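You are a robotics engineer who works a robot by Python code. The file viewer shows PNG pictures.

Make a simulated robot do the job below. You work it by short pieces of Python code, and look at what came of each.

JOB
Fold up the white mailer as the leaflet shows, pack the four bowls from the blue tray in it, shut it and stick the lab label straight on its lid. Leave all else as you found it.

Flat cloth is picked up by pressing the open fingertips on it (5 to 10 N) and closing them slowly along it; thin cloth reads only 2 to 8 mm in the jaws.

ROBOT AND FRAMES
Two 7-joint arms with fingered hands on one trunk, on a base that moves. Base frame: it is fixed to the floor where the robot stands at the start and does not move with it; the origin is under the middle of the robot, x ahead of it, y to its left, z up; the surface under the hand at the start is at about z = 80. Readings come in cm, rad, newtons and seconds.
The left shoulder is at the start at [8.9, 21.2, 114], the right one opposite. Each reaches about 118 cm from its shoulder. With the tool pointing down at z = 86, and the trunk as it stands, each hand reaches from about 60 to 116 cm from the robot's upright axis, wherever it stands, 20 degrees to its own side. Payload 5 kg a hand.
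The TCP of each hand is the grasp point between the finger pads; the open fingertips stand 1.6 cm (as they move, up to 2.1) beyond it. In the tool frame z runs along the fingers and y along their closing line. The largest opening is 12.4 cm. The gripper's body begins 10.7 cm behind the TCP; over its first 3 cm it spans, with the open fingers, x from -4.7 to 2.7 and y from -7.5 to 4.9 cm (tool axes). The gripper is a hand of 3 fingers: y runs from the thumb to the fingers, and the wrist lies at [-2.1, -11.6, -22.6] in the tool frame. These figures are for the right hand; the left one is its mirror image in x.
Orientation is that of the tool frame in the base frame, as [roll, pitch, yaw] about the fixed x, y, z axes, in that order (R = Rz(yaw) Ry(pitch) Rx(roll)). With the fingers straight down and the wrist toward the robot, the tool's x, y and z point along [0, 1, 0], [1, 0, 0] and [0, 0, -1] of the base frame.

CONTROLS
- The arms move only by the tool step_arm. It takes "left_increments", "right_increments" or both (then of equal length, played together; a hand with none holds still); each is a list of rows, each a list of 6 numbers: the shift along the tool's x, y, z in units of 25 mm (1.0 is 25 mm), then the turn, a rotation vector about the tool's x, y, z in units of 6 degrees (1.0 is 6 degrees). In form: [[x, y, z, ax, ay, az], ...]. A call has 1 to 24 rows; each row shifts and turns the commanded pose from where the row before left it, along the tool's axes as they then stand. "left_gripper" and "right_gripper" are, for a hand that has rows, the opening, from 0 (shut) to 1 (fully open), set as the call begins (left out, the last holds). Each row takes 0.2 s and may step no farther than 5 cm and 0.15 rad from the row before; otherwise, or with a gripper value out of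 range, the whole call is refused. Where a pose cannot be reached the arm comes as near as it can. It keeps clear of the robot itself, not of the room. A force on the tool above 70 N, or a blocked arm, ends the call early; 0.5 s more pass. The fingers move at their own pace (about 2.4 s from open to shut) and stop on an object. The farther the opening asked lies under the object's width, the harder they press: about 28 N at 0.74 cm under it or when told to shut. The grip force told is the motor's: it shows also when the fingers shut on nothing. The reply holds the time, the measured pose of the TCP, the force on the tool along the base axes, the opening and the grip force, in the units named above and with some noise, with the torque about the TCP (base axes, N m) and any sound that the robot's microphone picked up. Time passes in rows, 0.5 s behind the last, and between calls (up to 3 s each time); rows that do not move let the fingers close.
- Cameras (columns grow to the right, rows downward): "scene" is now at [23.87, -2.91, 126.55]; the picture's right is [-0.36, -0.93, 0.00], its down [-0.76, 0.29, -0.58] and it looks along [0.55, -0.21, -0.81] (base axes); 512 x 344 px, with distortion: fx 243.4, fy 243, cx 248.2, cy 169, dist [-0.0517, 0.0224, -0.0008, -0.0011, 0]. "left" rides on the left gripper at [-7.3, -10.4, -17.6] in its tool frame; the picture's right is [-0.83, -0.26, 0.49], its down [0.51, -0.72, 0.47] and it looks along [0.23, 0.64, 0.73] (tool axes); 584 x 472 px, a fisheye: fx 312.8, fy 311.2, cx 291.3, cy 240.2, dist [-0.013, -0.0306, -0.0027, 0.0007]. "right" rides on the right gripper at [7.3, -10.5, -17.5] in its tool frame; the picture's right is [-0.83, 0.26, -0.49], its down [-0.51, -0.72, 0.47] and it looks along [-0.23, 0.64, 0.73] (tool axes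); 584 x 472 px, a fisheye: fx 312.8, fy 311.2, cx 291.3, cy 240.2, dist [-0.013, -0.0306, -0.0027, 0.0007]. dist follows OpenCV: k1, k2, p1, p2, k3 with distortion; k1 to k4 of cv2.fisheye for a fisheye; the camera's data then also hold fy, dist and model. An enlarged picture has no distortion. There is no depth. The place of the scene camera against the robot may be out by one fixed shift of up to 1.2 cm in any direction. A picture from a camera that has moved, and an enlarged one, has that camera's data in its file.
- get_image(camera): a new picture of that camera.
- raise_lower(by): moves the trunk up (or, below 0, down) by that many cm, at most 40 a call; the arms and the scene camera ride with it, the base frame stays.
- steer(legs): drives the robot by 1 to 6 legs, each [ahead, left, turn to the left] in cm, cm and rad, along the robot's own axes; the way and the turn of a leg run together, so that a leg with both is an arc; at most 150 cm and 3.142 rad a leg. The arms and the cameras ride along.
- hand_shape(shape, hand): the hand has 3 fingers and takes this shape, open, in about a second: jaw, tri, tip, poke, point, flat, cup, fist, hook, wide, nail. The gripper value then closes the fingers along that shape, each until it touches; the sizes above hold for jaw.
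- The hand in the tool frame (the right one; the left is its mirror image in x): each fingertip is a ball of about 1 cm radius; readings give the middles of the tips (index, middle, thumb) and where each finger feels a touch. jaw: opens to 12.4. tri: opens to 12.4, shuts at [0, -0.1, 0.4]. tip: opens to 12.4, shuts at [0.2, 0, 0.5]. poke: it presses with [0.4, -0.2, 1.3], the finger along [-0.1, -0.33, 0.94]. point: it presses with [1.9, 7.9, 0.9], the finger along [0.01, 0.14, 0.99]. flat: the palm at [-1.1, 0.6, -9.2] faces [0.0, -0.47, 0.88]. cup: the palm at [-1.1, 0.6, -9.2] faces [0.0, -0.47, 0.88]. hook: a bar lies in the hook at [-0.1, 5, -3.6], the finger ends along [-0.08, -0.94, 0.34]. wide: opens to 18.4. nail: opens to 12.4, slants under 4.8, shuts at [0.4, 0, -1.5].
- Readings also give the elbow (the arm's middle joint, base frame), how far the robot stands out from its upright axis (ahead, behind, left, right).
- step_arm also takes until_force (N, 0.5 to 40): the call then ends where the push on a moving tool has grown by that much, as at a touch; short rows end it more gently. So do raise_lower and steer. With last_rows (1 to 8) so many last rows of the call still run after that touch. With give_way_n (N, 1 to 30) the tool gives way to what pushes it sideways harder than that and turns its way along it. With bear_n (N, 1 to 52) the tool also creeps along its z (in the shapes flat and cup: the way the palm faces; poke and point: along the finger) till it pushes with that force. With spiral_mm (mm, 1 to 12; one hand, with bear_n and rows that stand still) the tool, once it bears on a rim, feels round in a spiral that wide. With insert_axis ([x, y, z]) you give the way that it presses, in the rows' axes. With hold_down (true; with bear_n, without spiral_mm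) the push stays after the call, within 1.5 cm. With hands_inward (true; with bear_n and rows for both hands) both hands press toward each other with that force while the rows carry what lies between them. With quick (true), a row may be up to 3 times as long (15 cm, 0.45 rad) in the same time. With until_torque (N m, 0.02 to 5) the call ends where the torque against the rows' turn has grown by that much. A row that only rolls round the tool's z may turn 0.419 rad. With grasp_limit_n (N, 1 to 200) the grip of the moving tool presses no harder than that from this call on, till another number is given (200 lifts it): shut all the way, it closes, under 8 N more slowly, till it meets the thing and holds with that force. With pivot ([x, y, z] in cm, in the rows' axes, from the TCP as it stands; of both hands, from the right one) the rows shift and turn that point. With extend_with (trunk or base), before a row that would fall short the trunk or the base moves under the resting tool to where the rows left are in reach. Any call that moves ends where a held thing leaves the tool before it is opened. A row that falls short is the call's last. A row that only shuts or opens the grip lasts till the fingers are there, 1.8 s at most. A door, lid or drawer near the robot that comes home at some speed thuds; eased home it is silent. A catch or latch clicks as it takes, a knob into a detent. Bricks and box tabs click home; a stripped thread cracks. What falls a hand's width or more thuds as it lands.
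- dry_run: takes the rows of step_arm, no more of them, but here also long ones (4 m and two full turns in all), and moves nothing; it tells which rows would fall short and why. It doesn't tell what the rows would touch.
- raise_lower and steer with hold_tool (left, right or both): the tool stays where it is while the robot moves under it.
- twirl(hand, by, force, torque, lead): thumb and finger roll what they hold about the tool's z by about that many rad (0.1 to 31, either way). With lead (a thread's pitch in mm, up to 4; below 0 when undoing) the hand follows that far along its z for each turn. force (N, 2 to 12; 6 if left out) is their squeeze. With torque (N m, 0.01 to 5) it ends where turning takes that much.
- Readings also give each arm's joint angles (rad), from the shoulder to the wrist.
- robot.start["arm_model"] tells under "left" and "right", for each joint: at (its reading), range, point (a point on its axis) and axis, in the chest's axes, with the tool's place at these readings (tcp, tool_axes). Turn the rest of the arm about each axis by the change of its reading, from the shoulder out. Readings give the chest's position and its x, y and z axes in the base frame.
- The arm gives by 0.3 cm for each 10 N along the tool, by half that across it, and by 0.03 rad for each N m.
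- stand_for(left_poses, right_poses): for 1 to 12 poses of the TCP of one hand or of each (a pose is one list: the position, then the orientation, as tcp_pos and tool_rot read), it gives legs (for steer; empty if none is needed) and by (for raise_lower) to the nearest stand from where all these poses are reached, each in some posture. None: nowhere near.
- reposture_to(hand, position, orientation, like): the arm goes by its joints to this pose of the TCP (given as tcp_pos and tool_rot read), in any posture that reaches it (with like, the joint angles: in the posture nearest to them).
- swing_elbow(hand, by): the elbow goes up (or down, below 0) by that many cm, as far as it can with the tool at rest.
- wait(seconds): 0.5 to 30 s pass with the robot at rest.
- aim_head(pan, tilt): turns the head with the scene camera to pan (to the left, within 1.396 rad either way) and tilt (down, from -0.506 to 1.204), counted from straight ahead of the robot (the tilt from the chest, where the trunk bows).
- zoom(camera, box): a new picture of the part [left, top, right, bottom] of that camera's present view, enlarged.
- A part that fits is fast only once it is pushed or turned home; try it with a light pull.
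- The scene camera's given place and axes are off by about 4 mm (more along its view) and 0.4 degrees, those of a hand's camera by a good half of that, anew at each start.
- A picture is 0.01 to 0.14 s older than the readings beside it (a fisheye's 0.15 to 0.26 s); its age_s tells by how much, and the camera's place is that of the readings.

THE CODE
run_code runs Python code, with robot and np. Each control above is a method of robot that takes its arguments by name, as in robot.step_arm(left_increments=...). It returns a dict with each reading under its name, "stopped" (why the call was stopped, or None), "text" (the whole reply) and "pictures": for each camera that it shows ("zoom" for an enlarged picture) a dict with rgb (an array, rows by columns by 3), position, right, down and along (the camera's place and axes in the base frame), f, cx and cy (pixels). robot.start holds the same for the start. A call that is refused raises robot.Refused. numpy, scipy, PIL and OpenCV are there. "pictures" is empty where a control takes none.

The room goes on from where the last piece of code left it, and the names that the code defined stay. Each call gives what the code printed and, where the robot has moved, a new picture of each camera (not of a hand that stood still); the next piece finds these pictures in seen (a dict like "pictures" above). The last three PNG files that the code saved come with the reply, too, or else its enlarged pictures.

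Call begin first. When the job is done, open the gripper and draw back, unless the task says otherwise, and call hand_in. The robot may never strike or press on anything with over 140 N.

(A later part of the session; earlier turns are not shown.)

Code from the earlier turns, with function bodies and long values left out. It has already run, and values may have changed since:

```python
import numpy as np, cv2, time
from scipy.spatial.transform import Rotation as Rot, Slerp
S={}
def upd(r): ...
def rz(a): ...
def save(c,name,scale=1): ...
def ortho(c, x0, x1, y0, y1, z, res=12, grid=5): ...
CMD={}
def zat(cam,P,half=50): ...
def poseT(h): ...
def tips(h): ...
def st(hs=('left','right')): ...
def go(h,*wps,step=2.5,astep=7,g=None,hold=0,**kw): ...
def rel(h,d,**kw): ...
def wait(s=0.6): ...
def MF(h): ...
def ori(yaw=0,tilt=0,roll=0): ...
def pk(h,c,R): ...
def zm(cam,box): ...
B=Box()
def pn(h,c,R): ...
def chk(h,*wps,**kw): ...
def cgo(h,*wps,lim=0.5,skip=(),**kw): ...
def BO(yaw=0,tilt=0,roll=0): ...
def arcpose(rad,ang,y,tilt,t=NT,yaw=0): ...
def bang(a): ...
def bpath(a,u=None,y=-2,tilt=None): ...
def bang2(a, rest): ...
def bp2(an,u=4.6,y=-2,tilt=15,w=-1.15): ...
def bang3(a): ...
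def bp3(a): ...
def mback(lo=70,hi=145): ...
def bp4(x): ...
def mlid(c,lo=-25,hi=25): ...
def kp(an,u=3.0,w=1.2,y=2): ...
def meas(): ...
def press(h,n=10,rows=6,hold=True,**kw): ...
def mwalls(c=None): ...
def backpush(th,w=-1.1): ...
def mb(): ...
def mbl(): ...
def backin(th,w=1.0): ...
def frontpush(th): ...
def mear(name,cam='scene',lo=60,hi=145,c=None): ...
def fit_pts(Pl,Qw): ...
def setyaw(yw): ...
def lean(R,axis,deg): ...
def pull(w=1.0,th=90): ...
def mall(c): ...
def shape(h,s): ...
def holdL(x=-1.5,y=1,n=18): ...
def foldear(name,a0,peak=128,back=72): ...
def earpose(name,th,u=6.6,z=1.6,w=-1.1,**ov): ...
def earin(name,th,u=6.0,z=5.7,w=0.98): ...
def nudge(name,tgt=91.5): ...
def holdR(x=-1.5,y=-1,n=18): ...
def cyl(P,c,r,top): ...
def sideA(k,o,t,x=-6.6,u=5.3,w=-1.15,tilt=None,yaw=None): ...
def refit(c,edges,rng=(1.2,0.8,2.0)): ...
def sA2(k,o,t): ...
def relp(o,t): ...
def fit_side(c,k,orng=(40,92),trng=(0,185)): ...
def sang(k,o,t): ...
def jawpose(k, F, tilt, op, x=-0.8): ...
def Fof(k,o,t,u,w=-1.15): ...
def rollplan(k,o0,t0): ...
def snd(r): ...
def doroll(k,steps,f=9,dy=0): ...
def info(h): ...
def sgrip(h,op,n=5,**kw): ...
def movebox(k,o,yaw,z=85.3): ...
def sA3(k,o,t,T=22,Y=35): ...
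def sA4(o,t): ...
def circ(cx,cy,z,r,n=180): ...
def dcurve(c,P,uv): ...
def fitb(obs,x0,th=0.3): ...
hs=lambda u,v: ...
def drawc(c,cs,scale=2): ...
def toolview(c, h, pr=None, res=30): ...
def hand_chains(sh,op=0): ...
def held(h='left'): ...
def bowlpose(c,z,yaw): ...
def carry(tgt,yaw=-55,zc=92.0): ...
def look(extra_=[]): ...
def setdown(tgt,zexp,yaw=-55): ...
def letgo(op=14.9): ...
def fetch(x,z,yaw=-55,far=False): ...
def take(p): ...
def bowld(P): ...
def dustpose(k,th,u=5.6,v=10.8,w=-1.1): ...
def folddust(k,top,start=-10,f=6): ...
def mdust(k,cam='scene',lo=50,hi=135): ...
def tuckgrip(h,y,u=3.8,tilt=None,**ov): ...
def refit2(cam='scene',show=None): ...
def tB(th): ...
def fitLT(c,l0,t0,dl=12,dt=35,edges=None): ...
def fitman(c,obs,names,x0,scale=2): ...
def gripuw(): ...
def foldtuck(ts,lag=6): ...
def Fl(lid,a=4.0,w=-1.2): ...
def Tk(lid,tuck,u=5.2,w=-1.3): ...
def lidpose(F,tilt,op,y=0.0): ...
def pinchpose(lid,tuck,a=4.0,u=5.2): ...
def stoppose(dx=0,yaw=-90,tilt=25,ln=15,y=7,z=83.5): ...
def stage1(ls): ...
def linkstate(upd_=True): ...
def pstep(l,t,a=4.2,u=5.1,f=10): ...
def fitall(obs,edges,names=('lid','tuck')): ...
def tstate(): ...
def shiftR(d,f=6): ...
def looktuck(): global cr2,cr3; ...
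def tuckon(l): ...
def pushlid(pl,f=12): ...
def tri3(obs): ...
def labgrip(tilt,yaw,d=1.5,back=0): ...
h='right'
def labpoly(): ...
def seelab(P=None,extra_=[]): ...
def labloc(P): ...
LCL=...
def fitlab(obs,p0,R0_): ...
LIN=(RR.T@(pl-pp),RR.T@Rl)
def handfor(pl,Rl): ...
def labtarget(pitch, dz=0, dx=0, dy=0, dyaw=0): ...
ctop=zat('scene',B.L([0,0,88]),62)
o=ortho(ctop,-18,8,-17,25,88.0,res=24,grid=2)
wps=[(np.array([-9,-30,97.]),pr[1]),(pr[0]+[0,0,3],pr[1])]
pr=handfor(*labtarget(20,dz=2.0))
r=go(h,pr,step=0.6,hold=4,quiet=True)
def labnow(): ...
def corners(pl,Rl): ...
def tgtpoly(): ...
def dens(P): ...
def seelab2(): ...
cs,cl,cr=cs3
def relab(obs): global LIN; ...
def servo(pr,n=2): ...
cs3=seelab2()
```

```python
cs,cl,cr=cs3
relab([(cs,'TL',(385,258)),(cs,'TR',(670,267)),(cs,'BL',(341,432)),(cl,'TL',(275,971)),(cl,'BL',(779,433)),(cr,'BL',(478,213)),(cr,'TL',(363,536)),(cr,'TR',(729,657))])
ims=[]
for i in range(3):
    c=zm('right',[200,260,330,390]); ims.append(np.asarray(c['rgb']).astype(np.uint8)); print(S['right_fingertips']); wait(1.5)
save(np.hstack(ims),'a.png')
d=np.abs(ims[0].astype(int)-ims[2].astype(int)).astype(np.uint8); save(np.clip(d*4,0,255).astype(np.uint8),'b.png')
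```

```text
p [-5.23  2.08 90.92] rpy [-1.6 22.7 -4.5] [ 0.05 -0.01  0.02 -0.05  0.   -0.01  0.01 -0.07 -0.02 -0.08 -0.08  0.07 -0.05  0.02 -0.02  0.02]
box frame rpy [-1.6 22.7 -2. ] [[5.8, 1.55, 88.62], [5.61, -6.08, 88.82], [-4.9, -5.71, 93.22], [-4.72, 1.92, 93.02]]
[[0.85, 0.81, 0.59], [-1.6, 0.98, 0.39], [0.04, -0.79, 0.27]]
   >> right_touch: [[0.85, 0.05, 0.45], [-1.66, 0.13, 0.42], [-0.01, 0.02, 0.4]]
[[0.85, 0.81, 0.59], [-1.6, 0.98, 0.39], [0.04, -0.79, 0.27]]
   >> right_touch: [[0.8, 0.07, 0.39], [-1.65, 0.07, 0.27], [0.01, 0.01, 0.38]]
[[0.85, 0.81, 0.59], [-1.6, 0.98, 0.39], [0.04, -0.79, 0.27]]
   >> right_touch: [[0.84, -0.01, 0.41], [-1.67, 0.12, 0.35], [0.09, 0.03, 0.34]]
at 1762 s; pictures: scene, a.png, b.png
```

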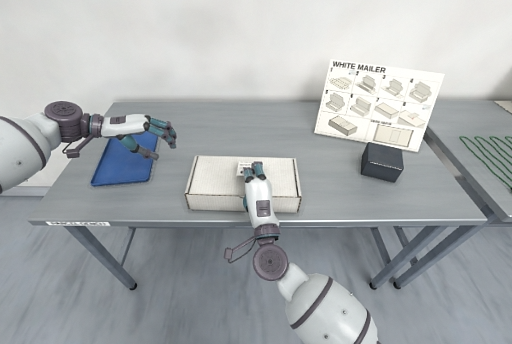

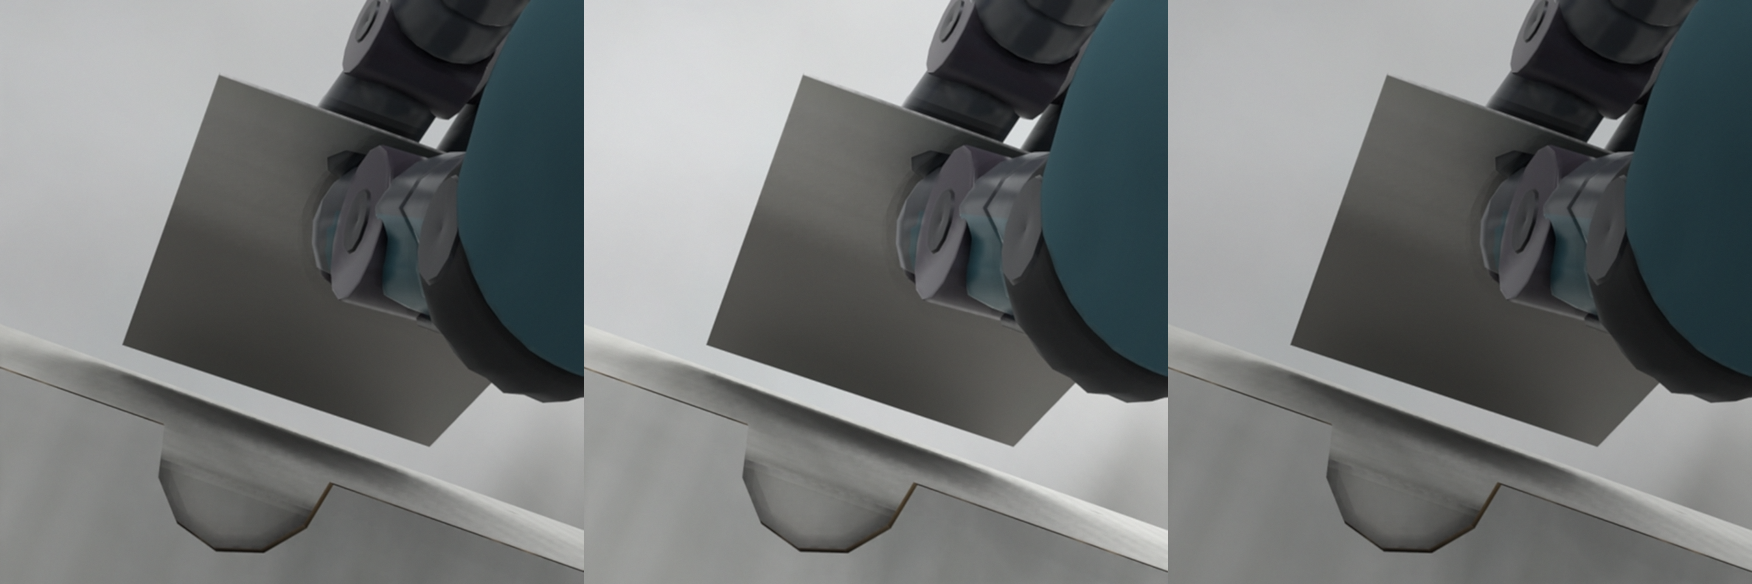

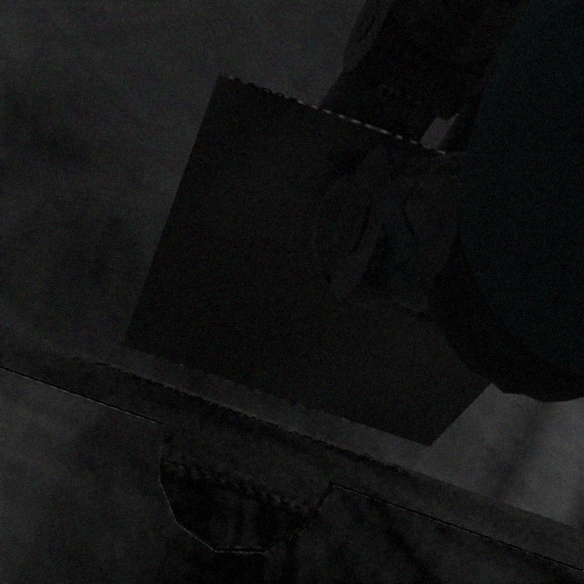

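```python
servo(handfor(*labtarget(22,dz=0.4)))
cs3=seelab2(); print(S['right_fingertips'])
print(np.round([B.loc(p) for p in corners(*labnow())],2).tolist())
```

```text
err [-0.08  0.08  0.32] [ 0.12 -0.34  0.15] None [0.05 0.31 0.08]
err [ 0.05  0.01 -0.14] [ 0.08 -0.46  0.08] None [-0.02 -0.17  0.04]
err [-0.02  0.18  0.07] [ 0.06 -0.35  0.04] None [-0.18  0.05  0.13]
   >> right_touch: [[0.81, 0.1, 0.38], [-1.61, 0.26, 0.31], [0.08, 0.12, 0.27]]
[[0.8, 0.81, 0.37], [-1.6, 0.98, 0.39], [0.04, -0.79, 0.27]]
[[5.7, 1.6, 88.36], [5.7, -6.04, 88.37], [-4.84, -6.03, 92.7], [-4.84, 1.61, 92.69]]
at 1766 s; pictures: scene, right, a.png, b.png, c.png
```

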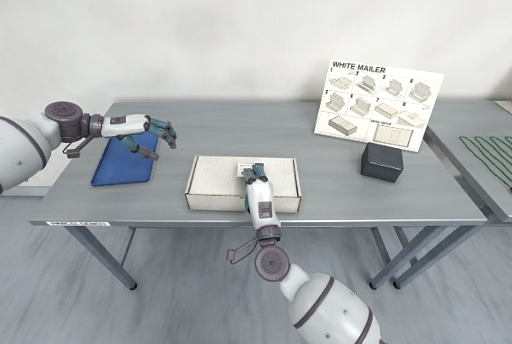

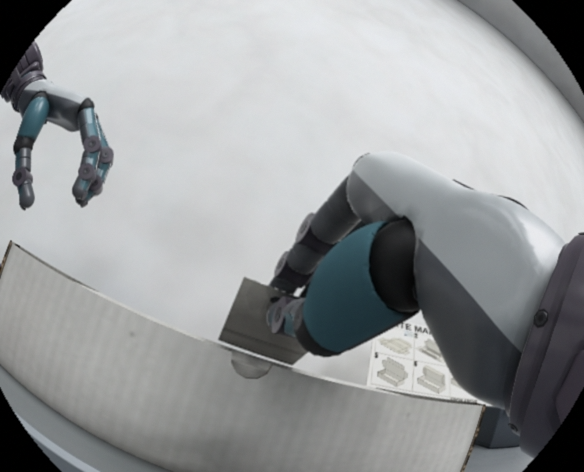

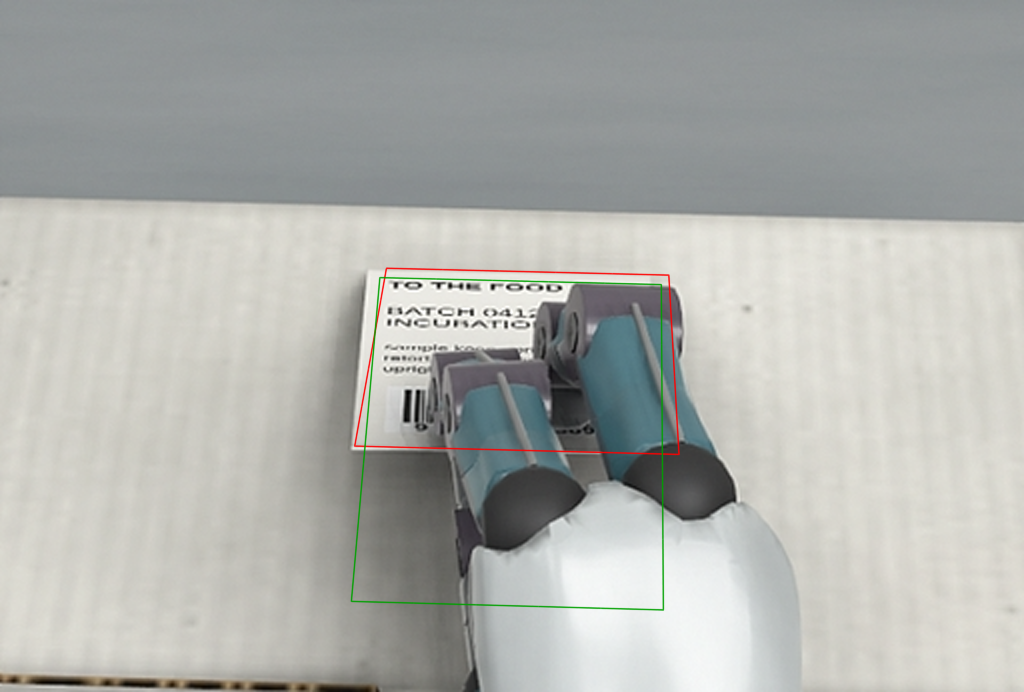

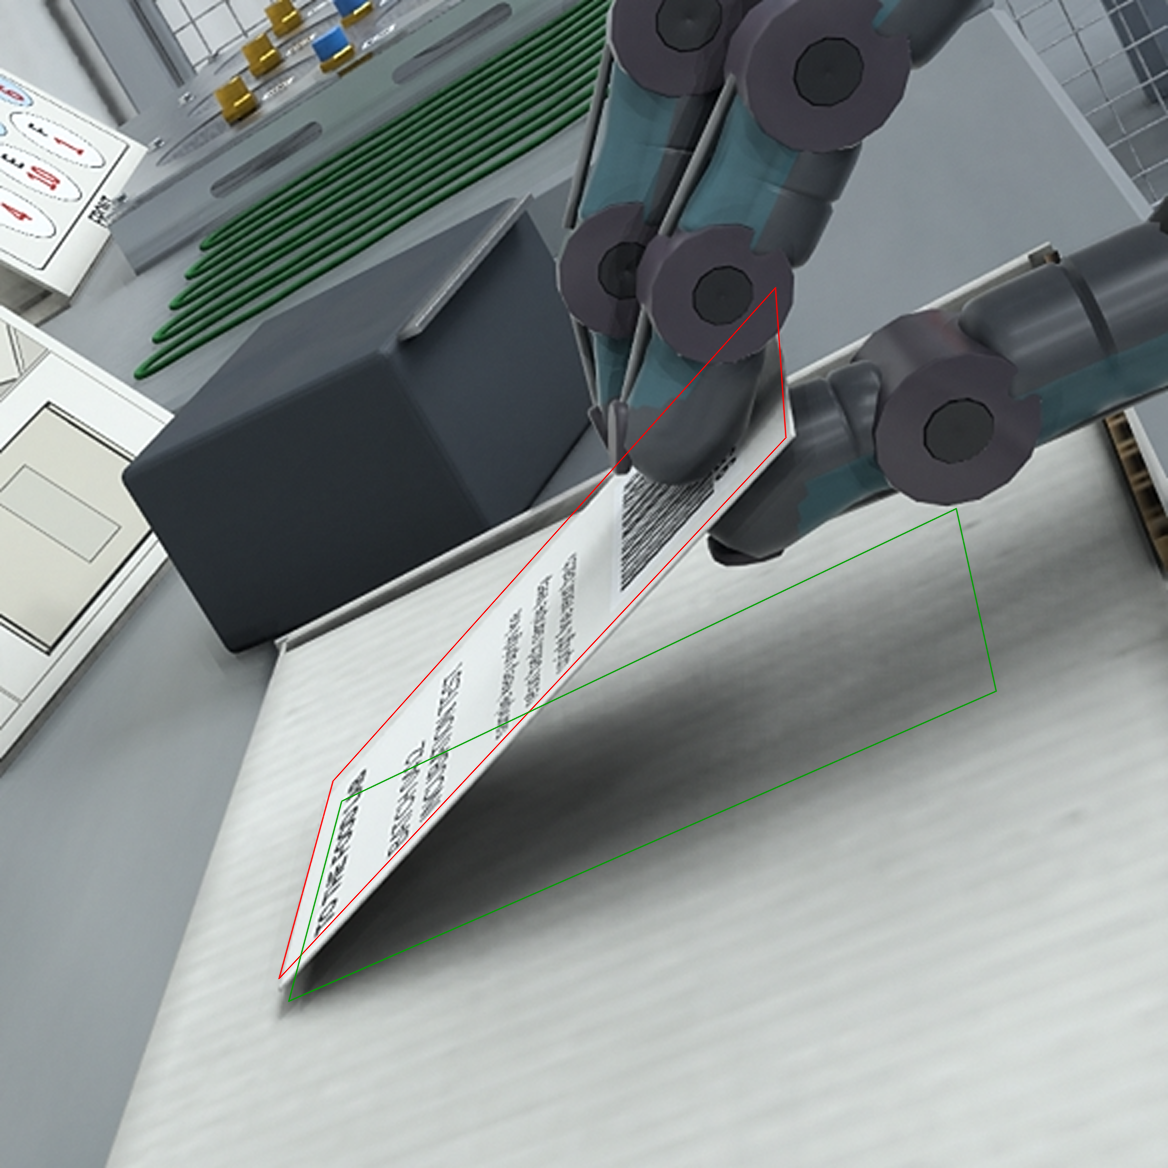

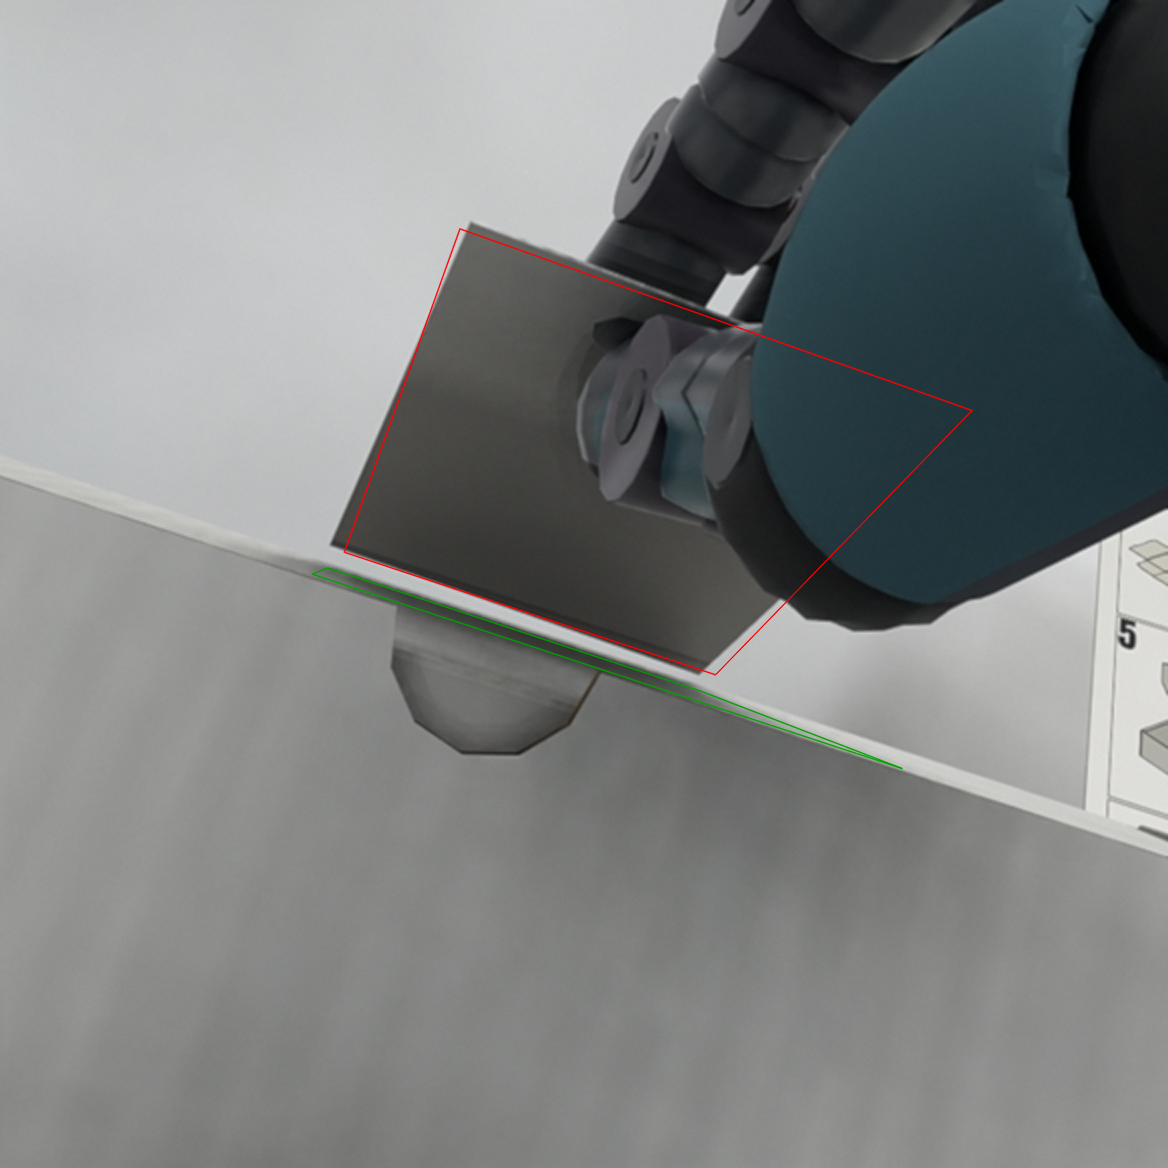

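```python
cs,cl,cr=cs3
relab([(cs,'TL',(367,270)),(cs,'TR',(651,276)),(cs,'BL',(351,450)),(cl,'TL',(279,986)),(cl,'BL',(794,434)),(cr,'BL',(471,221)),(cr,'TL',(330,544)),(cr,'TR',(699,673))])
servo(handfor(*labtarget(22,dz=0.3,dyaw=0.5)),n=1)
cs3=seelab2(); print(S['right_fingertips'])
print(np.round([B.loc(p) for p in corners(*labnow())],2).tolist())
```

```text
p [-5.26  2.1  90.5 ] rpy [ 1.  22.3 -0.5] [ 0.1  -0.01  0.07 -0.03  0.06 -0.02  0.03 -0.05 -0.02 -0.07 -0.1   0.05 -0.05 -0.01 -0.06  0.01]
box frame rpy [ 1.  22.3  2. ] [[5.58, 1.94, 88.4], [5.79, -5.69, 88.28], [-4.75, -6.06, 92.6], [-4.96, 1.58, 92.73]]
err [-0.01  0.09  0.14] [ 0.12 -0.16 -0.31] None [ 0.22 -0.04 -0.06]
err [-0.11  0.09  0.05] [ 0.12 -0.16 -0.19] None [ 0.03 -0.21 -0.09]
   >> right_touch: [[0.75, 0.16, 0.36], [-1.6, 0.21, 0.28], [0.17, 0.09, 0.31]]
[[0.8, 0.81, 0.37], [-1.6, 0.98, 0.39], [0.04, -0.79, 0.27]]
[[5.75, 1.75, 88.31], [5.85, -5.89, 88.33], [-4.7, -6.03, 92.63], [-4.81, 1.61, 92.61]]
at 1768 s; pictures: scene, right, a.png, b.png, c.png
```

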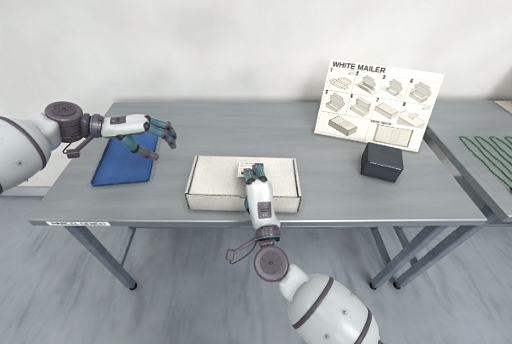

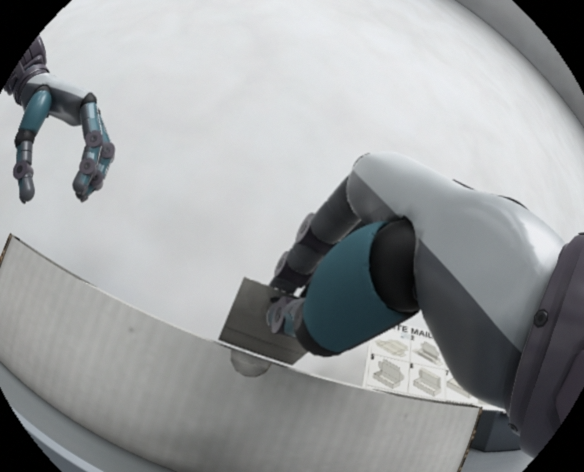

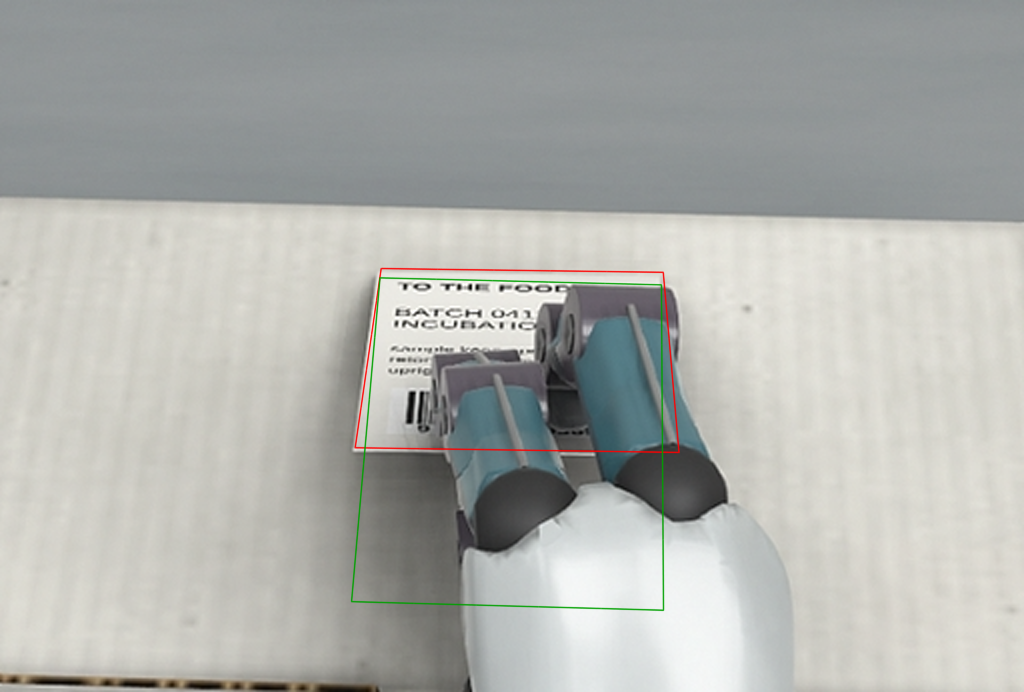

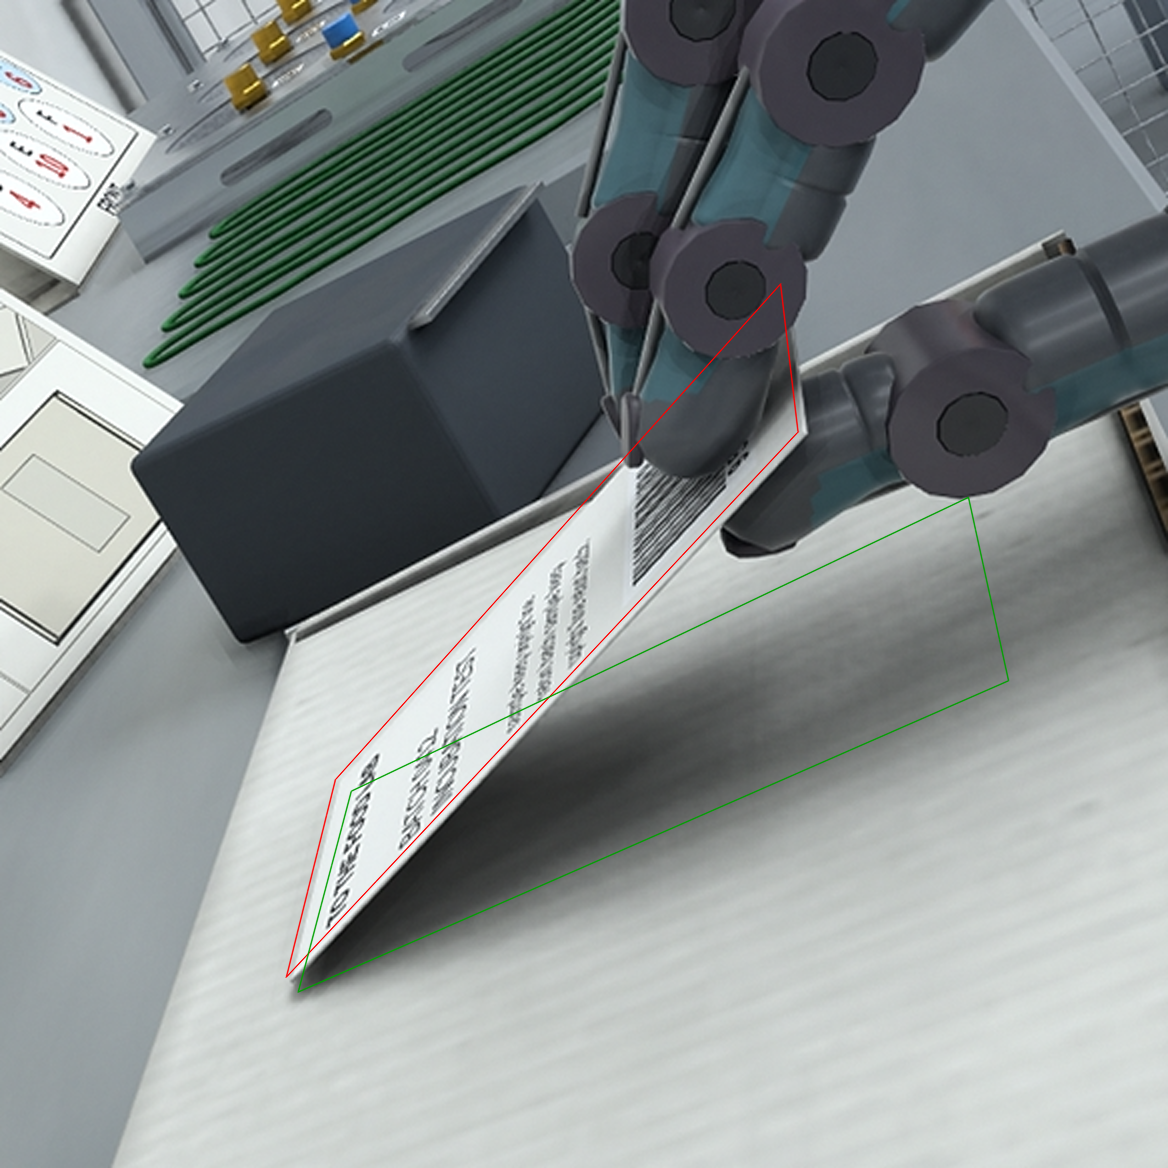

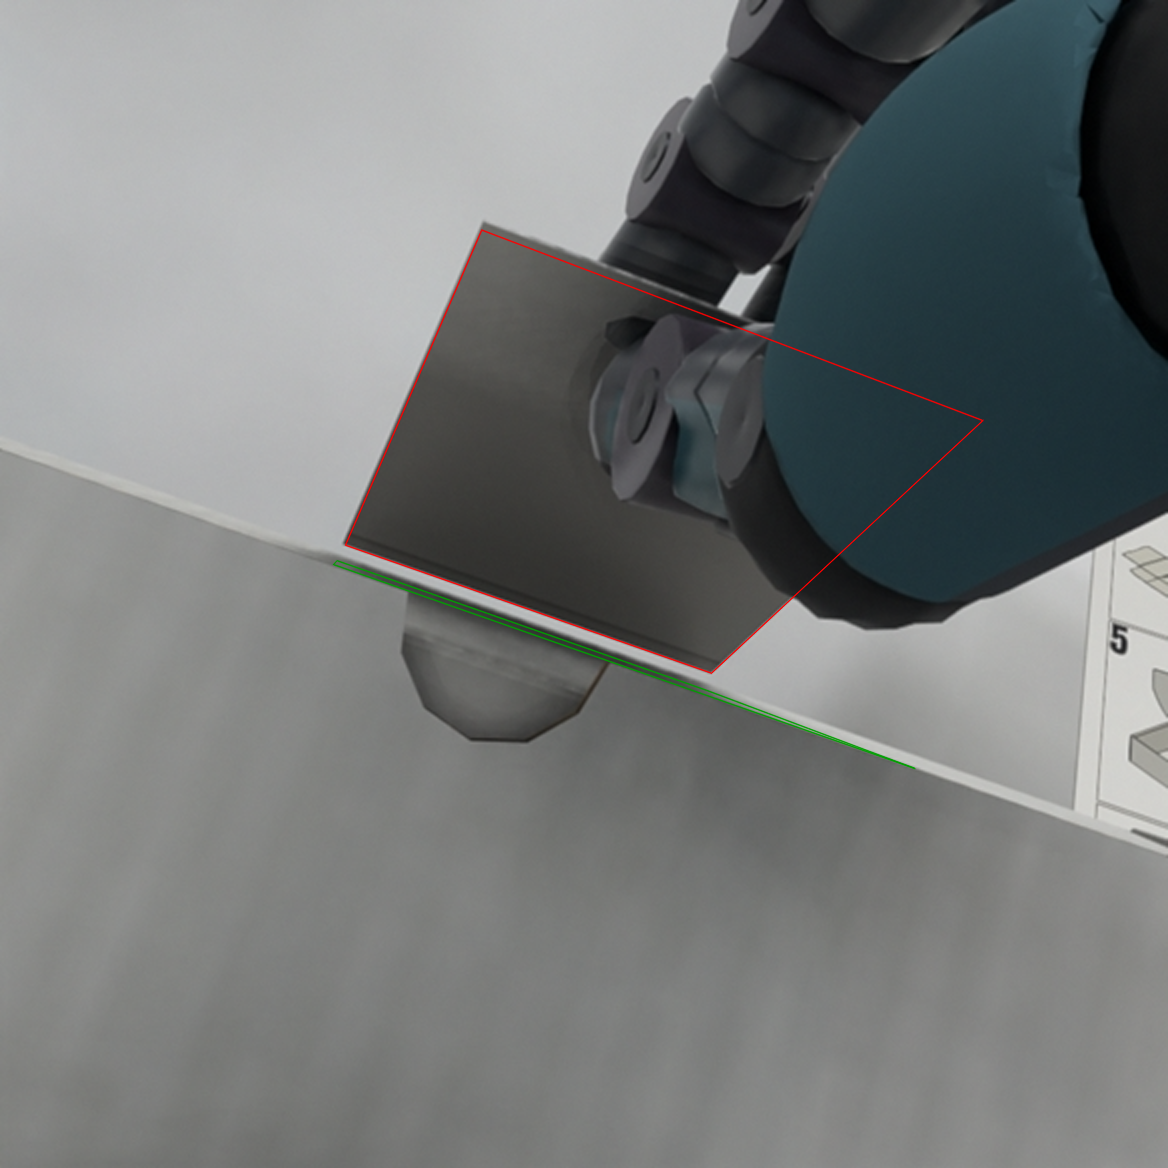

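```python
pp,RR=CMD[h]; pl,Rl=labnow(); far=pl+Rl@[5.7,0,0]
Rc=rz(-0.6); pn_=far+Rc@(pp-far)+rz(B.yaw)@[-0.05,0,0]
r=go(h,(pn_+[0,0,-0.45],Rc@RR),step=0.12,astep=0.3,hold=4,quiet=True); snd(r); print(r['stopped'],MF(h),S.get('right_touch'),S['right_fingertips'])
cs3=seelab2()
print(np.round([B.loc(p) for p in corners(*labnow())],2).tolist())
```

```text
None [0.07 0.23 0.26] [[0.75, 0.08, 0.38], [-1.57, 0.15, 0.33], [0.06, 0.03, 0.26]] [[0.8, 0.81, 0.37], [-1.6, 0.98, 0.39], [0.04, -0.79, 0.27]]
   >> right_touch: [[0.78, 0.01, 0.42], [-1.6, 0.24, 0.39], [0.16, 0.06, 0.27]]
[[5.68, 1.76, 87.84], [5.68, -5.88, 87.86], [-4.88, -5.88, 92.15], [-4.89, 1.76, 92.12]]
at 1770 s; pictures: scene, right, a.png, b.png, c.png
```

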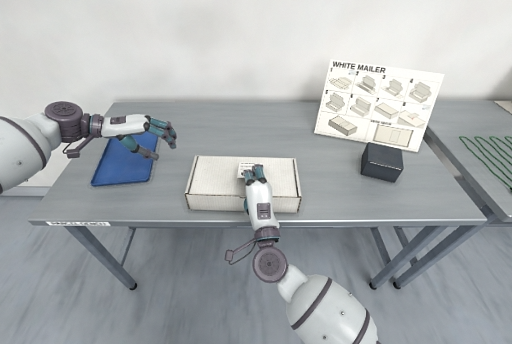

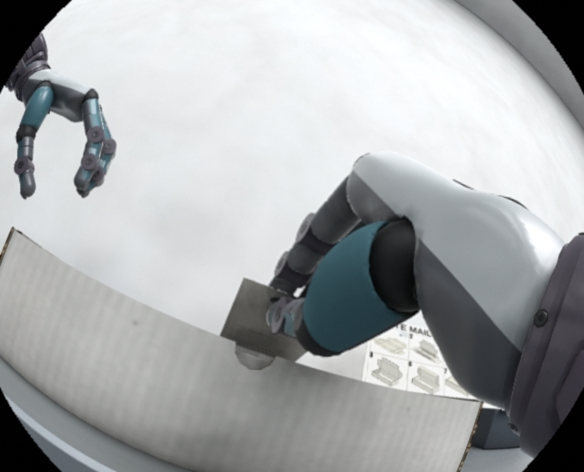

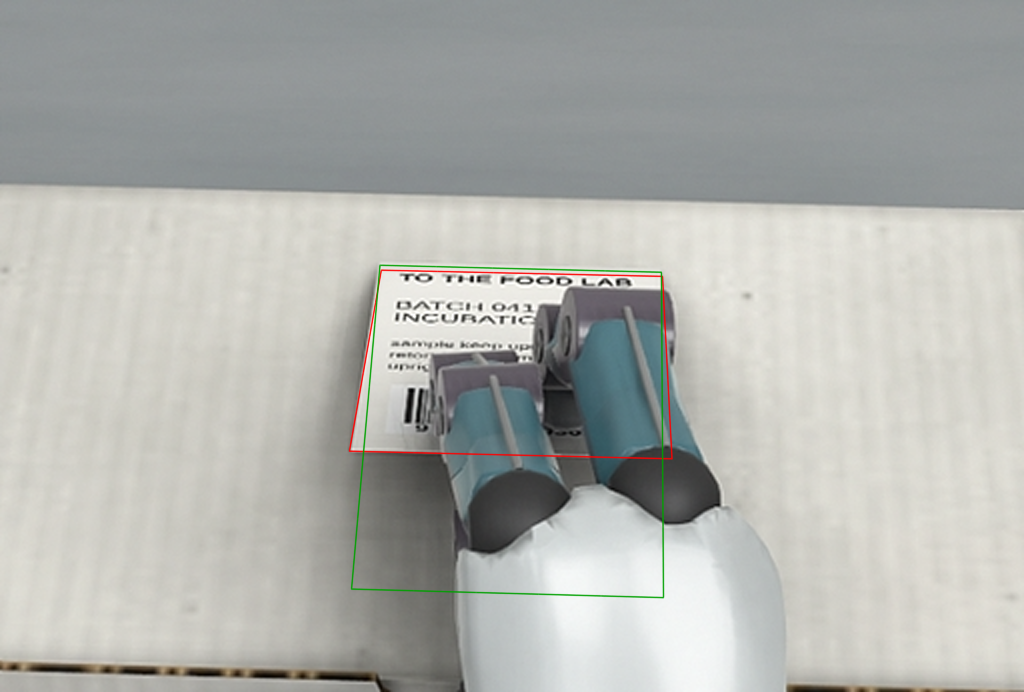

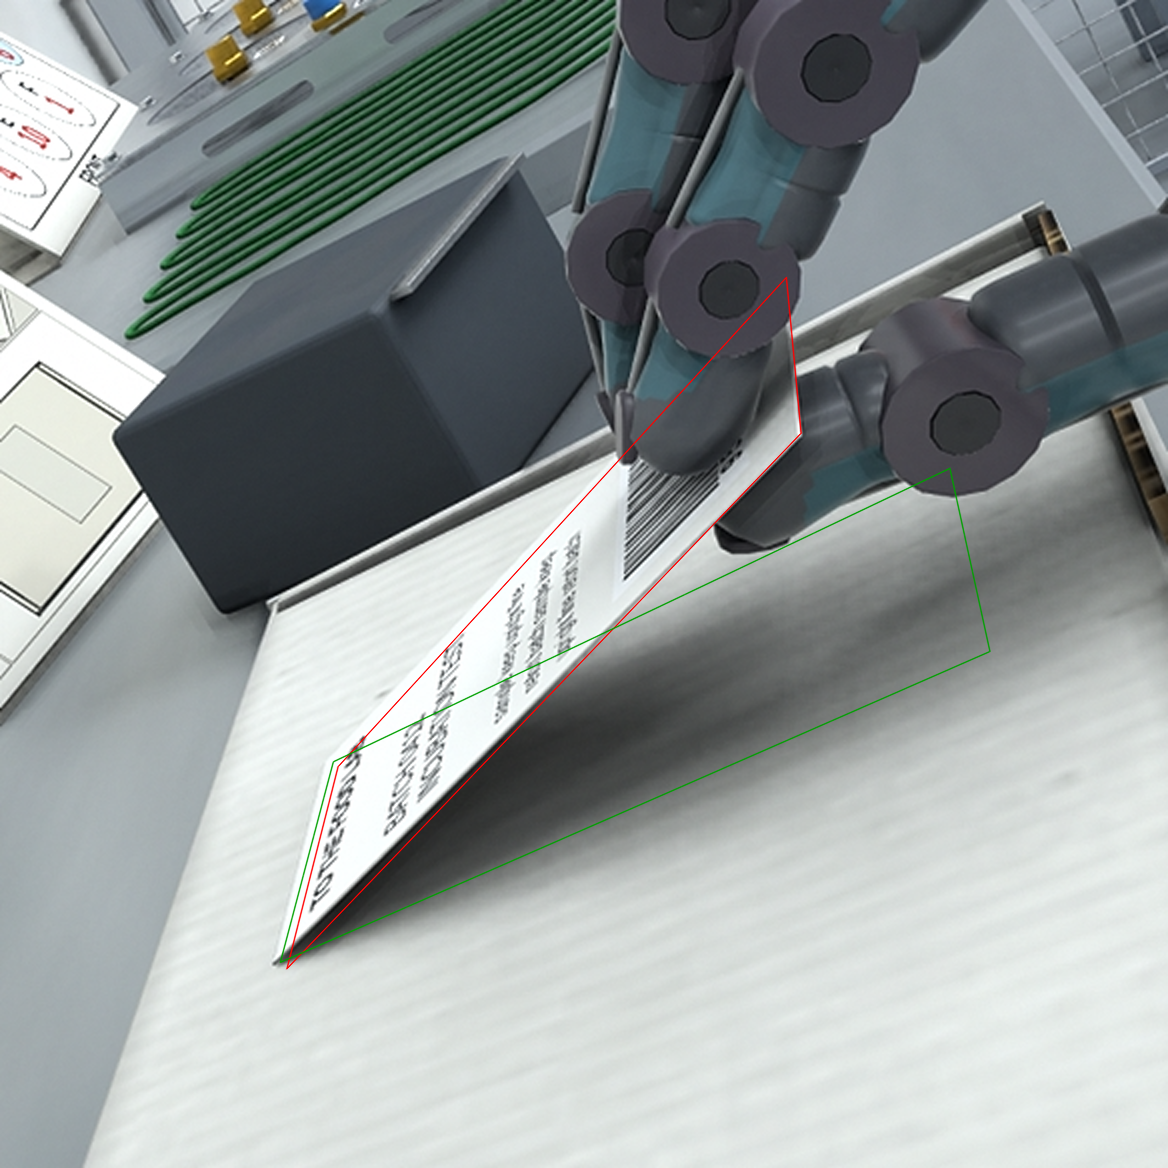

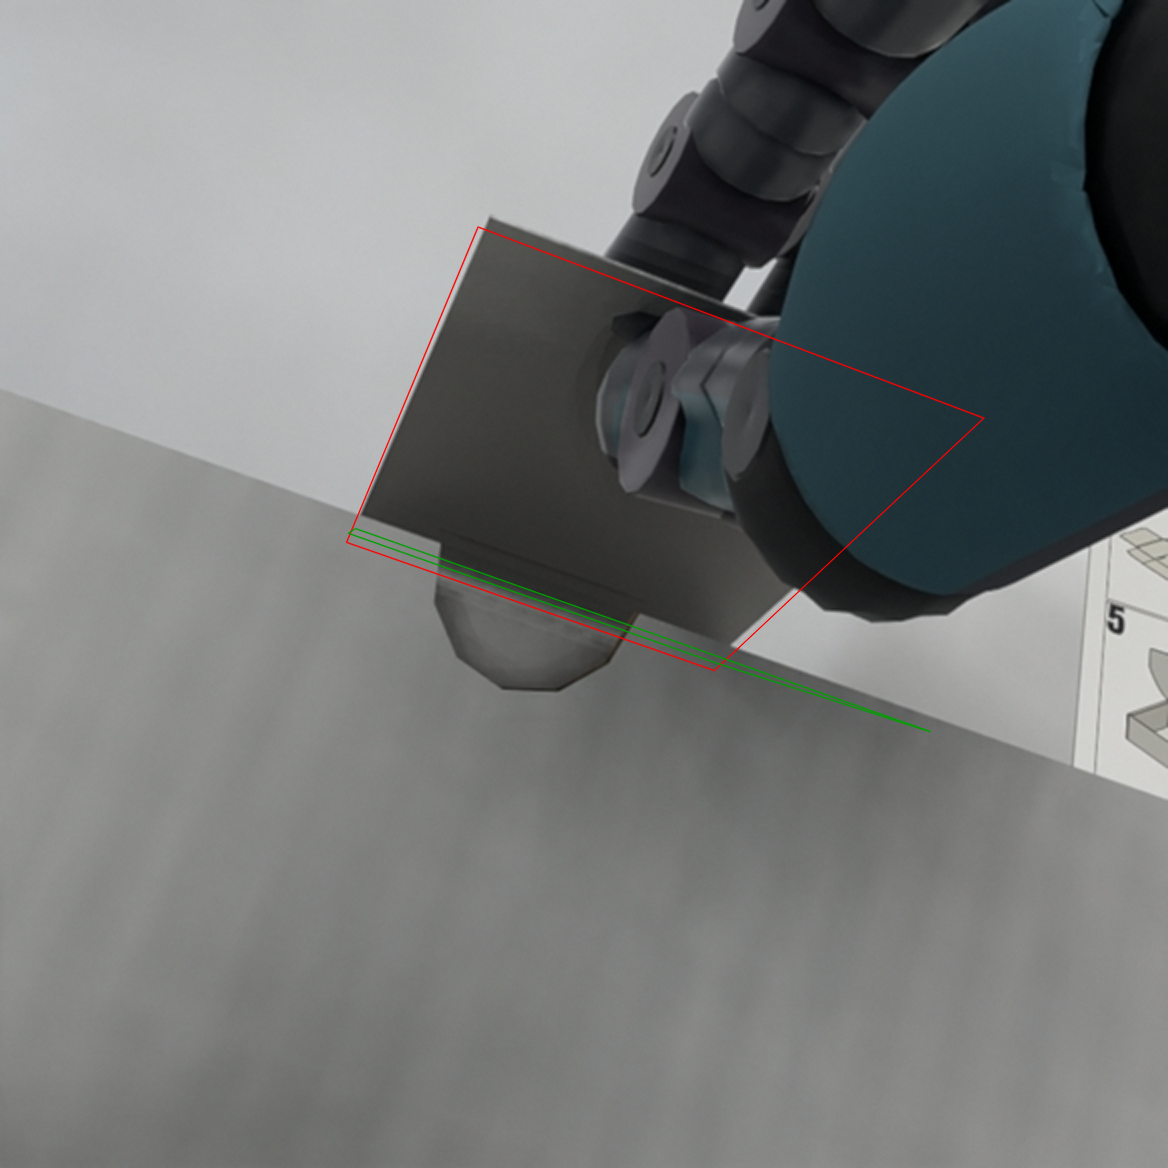

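```python
import inspect
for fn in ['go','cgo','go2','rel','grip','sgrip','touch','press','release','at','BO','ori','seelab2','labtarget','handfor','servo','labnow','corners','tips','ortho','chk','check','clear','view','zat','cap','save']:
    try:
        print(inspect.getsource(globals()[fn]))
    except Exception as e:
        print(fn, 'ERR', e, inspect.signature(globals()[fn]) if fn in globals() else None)
st()
```

```text
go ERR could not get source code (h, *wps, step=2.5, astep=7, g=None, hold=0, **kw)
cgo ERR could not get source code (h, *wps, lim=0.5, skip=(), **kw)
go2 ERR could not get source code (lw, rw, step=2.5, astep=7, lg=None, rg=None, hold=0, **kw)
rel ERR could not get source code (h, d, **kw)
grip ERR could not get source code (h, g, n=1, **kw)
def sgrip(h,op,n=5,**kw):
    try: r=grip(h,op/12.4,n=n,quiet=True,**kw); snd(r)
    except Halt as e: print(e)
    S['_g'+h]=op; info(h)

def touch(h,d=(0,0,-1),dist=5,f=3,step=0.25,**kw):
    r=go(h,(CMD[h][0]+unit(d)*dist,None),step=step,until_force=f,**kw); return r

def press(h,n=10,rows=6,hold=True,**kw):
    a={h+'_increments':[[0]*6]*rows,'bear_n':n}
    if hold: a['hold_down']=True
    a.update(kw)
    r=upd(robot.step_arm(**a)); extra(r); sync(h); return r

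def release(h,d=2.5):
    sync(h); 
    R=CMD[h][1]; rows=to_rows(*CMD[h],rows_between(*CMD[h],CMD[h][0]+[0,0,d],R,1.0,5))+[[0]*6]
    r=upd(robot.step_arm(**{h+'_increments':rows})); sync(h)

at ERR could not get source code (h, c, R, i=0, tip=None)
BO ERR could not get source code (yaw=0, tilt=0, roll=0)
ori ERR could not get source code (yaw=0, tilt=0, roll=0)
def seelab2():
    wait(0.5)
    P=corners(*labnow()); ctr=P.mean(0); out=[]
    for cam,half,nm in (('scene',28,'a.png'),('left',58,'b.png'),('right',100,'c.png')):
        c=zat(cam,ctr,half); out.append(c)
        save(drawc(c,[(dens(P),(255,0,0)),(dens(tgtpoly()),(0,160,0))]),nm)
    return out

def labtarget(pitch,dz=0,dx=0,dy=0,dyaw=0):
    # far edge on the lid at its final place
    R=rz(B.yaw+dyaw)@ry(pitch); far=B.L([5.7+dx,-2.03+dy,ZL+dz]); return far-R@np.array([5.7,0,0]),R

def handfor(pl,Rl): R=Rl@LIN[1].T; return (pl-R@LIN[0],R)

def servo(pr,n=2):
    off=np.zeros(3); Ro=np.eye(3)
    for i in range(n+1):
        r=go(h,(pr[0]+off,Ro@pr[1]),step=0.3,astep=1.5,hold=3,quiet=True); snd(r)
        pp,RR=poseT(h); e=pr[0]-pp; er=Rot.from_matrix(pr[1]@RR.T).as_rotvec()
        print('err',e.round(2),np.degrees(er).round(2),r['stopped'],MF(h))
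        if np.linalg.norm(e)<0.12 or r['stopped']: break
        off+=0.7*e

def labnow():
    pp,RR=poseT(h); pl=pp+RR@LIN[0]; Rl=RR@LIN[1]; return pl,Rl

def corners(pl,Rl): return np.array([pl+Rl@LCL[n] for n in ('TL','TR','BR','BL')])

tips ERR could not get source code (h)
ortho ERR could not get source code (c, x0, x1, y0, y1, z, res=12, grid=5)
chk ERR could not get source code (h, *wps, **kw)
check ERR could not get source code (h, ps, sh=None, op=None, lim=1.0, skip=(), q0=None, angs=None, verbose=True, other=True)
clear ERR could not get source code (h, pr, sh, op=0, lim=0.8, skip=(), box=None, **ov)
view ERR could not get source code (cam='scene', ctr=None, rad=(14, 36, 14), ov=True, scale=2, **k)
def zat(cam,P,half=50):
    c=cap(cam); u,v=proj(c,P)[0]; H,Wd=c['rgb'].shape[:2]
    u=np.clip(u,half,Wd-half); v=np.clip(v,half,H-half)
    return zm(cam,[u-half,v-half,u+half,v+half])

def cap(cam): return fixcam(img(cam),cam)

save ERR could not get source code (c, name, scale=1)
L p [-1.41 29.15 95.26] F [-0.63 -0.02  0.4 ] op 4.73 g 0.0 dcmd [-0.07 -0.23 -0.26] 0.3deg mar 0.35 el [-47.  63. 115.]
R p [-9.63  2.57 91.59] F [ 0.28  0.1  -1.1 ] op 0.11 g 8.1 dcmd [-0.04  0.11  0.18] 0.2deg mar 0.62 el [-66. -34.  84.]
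at 1770 s; pictures: none, as the robot has not moved
```

```python
o=seelab2()
pl,Rl=labnow(); print(B.loc(pl).round(2) if hasattr(B,'loc') else '', [B.loc(c).round(2) for c in corners(pl,Rl)])
print(tips('right'), tips('left'))
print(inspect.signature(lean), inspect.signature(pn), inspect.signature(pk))
print(B.__dict__)
```

```text
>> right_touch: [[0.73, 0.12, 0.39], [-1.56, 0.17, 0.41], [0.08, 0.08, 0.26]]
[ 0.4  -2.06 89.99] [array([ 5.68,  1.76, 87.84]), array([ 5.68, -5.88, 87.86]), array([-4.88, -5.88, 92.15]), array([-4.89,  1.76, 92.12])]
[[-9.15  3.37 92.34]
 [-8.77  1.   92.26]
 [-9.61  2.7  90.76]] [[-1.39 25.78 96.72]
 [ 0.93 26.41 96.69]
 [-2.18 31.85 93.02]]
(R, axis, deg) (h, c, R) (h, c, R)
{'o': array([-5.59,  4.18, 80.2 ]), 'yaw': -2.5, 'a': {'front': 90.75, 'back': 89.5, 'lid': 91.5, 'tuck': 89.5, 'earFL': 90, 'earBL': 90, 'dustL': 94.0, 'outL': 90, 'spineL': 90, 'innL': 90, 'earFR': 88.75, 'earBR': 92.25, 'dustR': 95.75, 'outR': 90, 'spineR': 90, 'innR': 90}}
at 1771 s; pictures: scene, a.png, b.png, c.png
```

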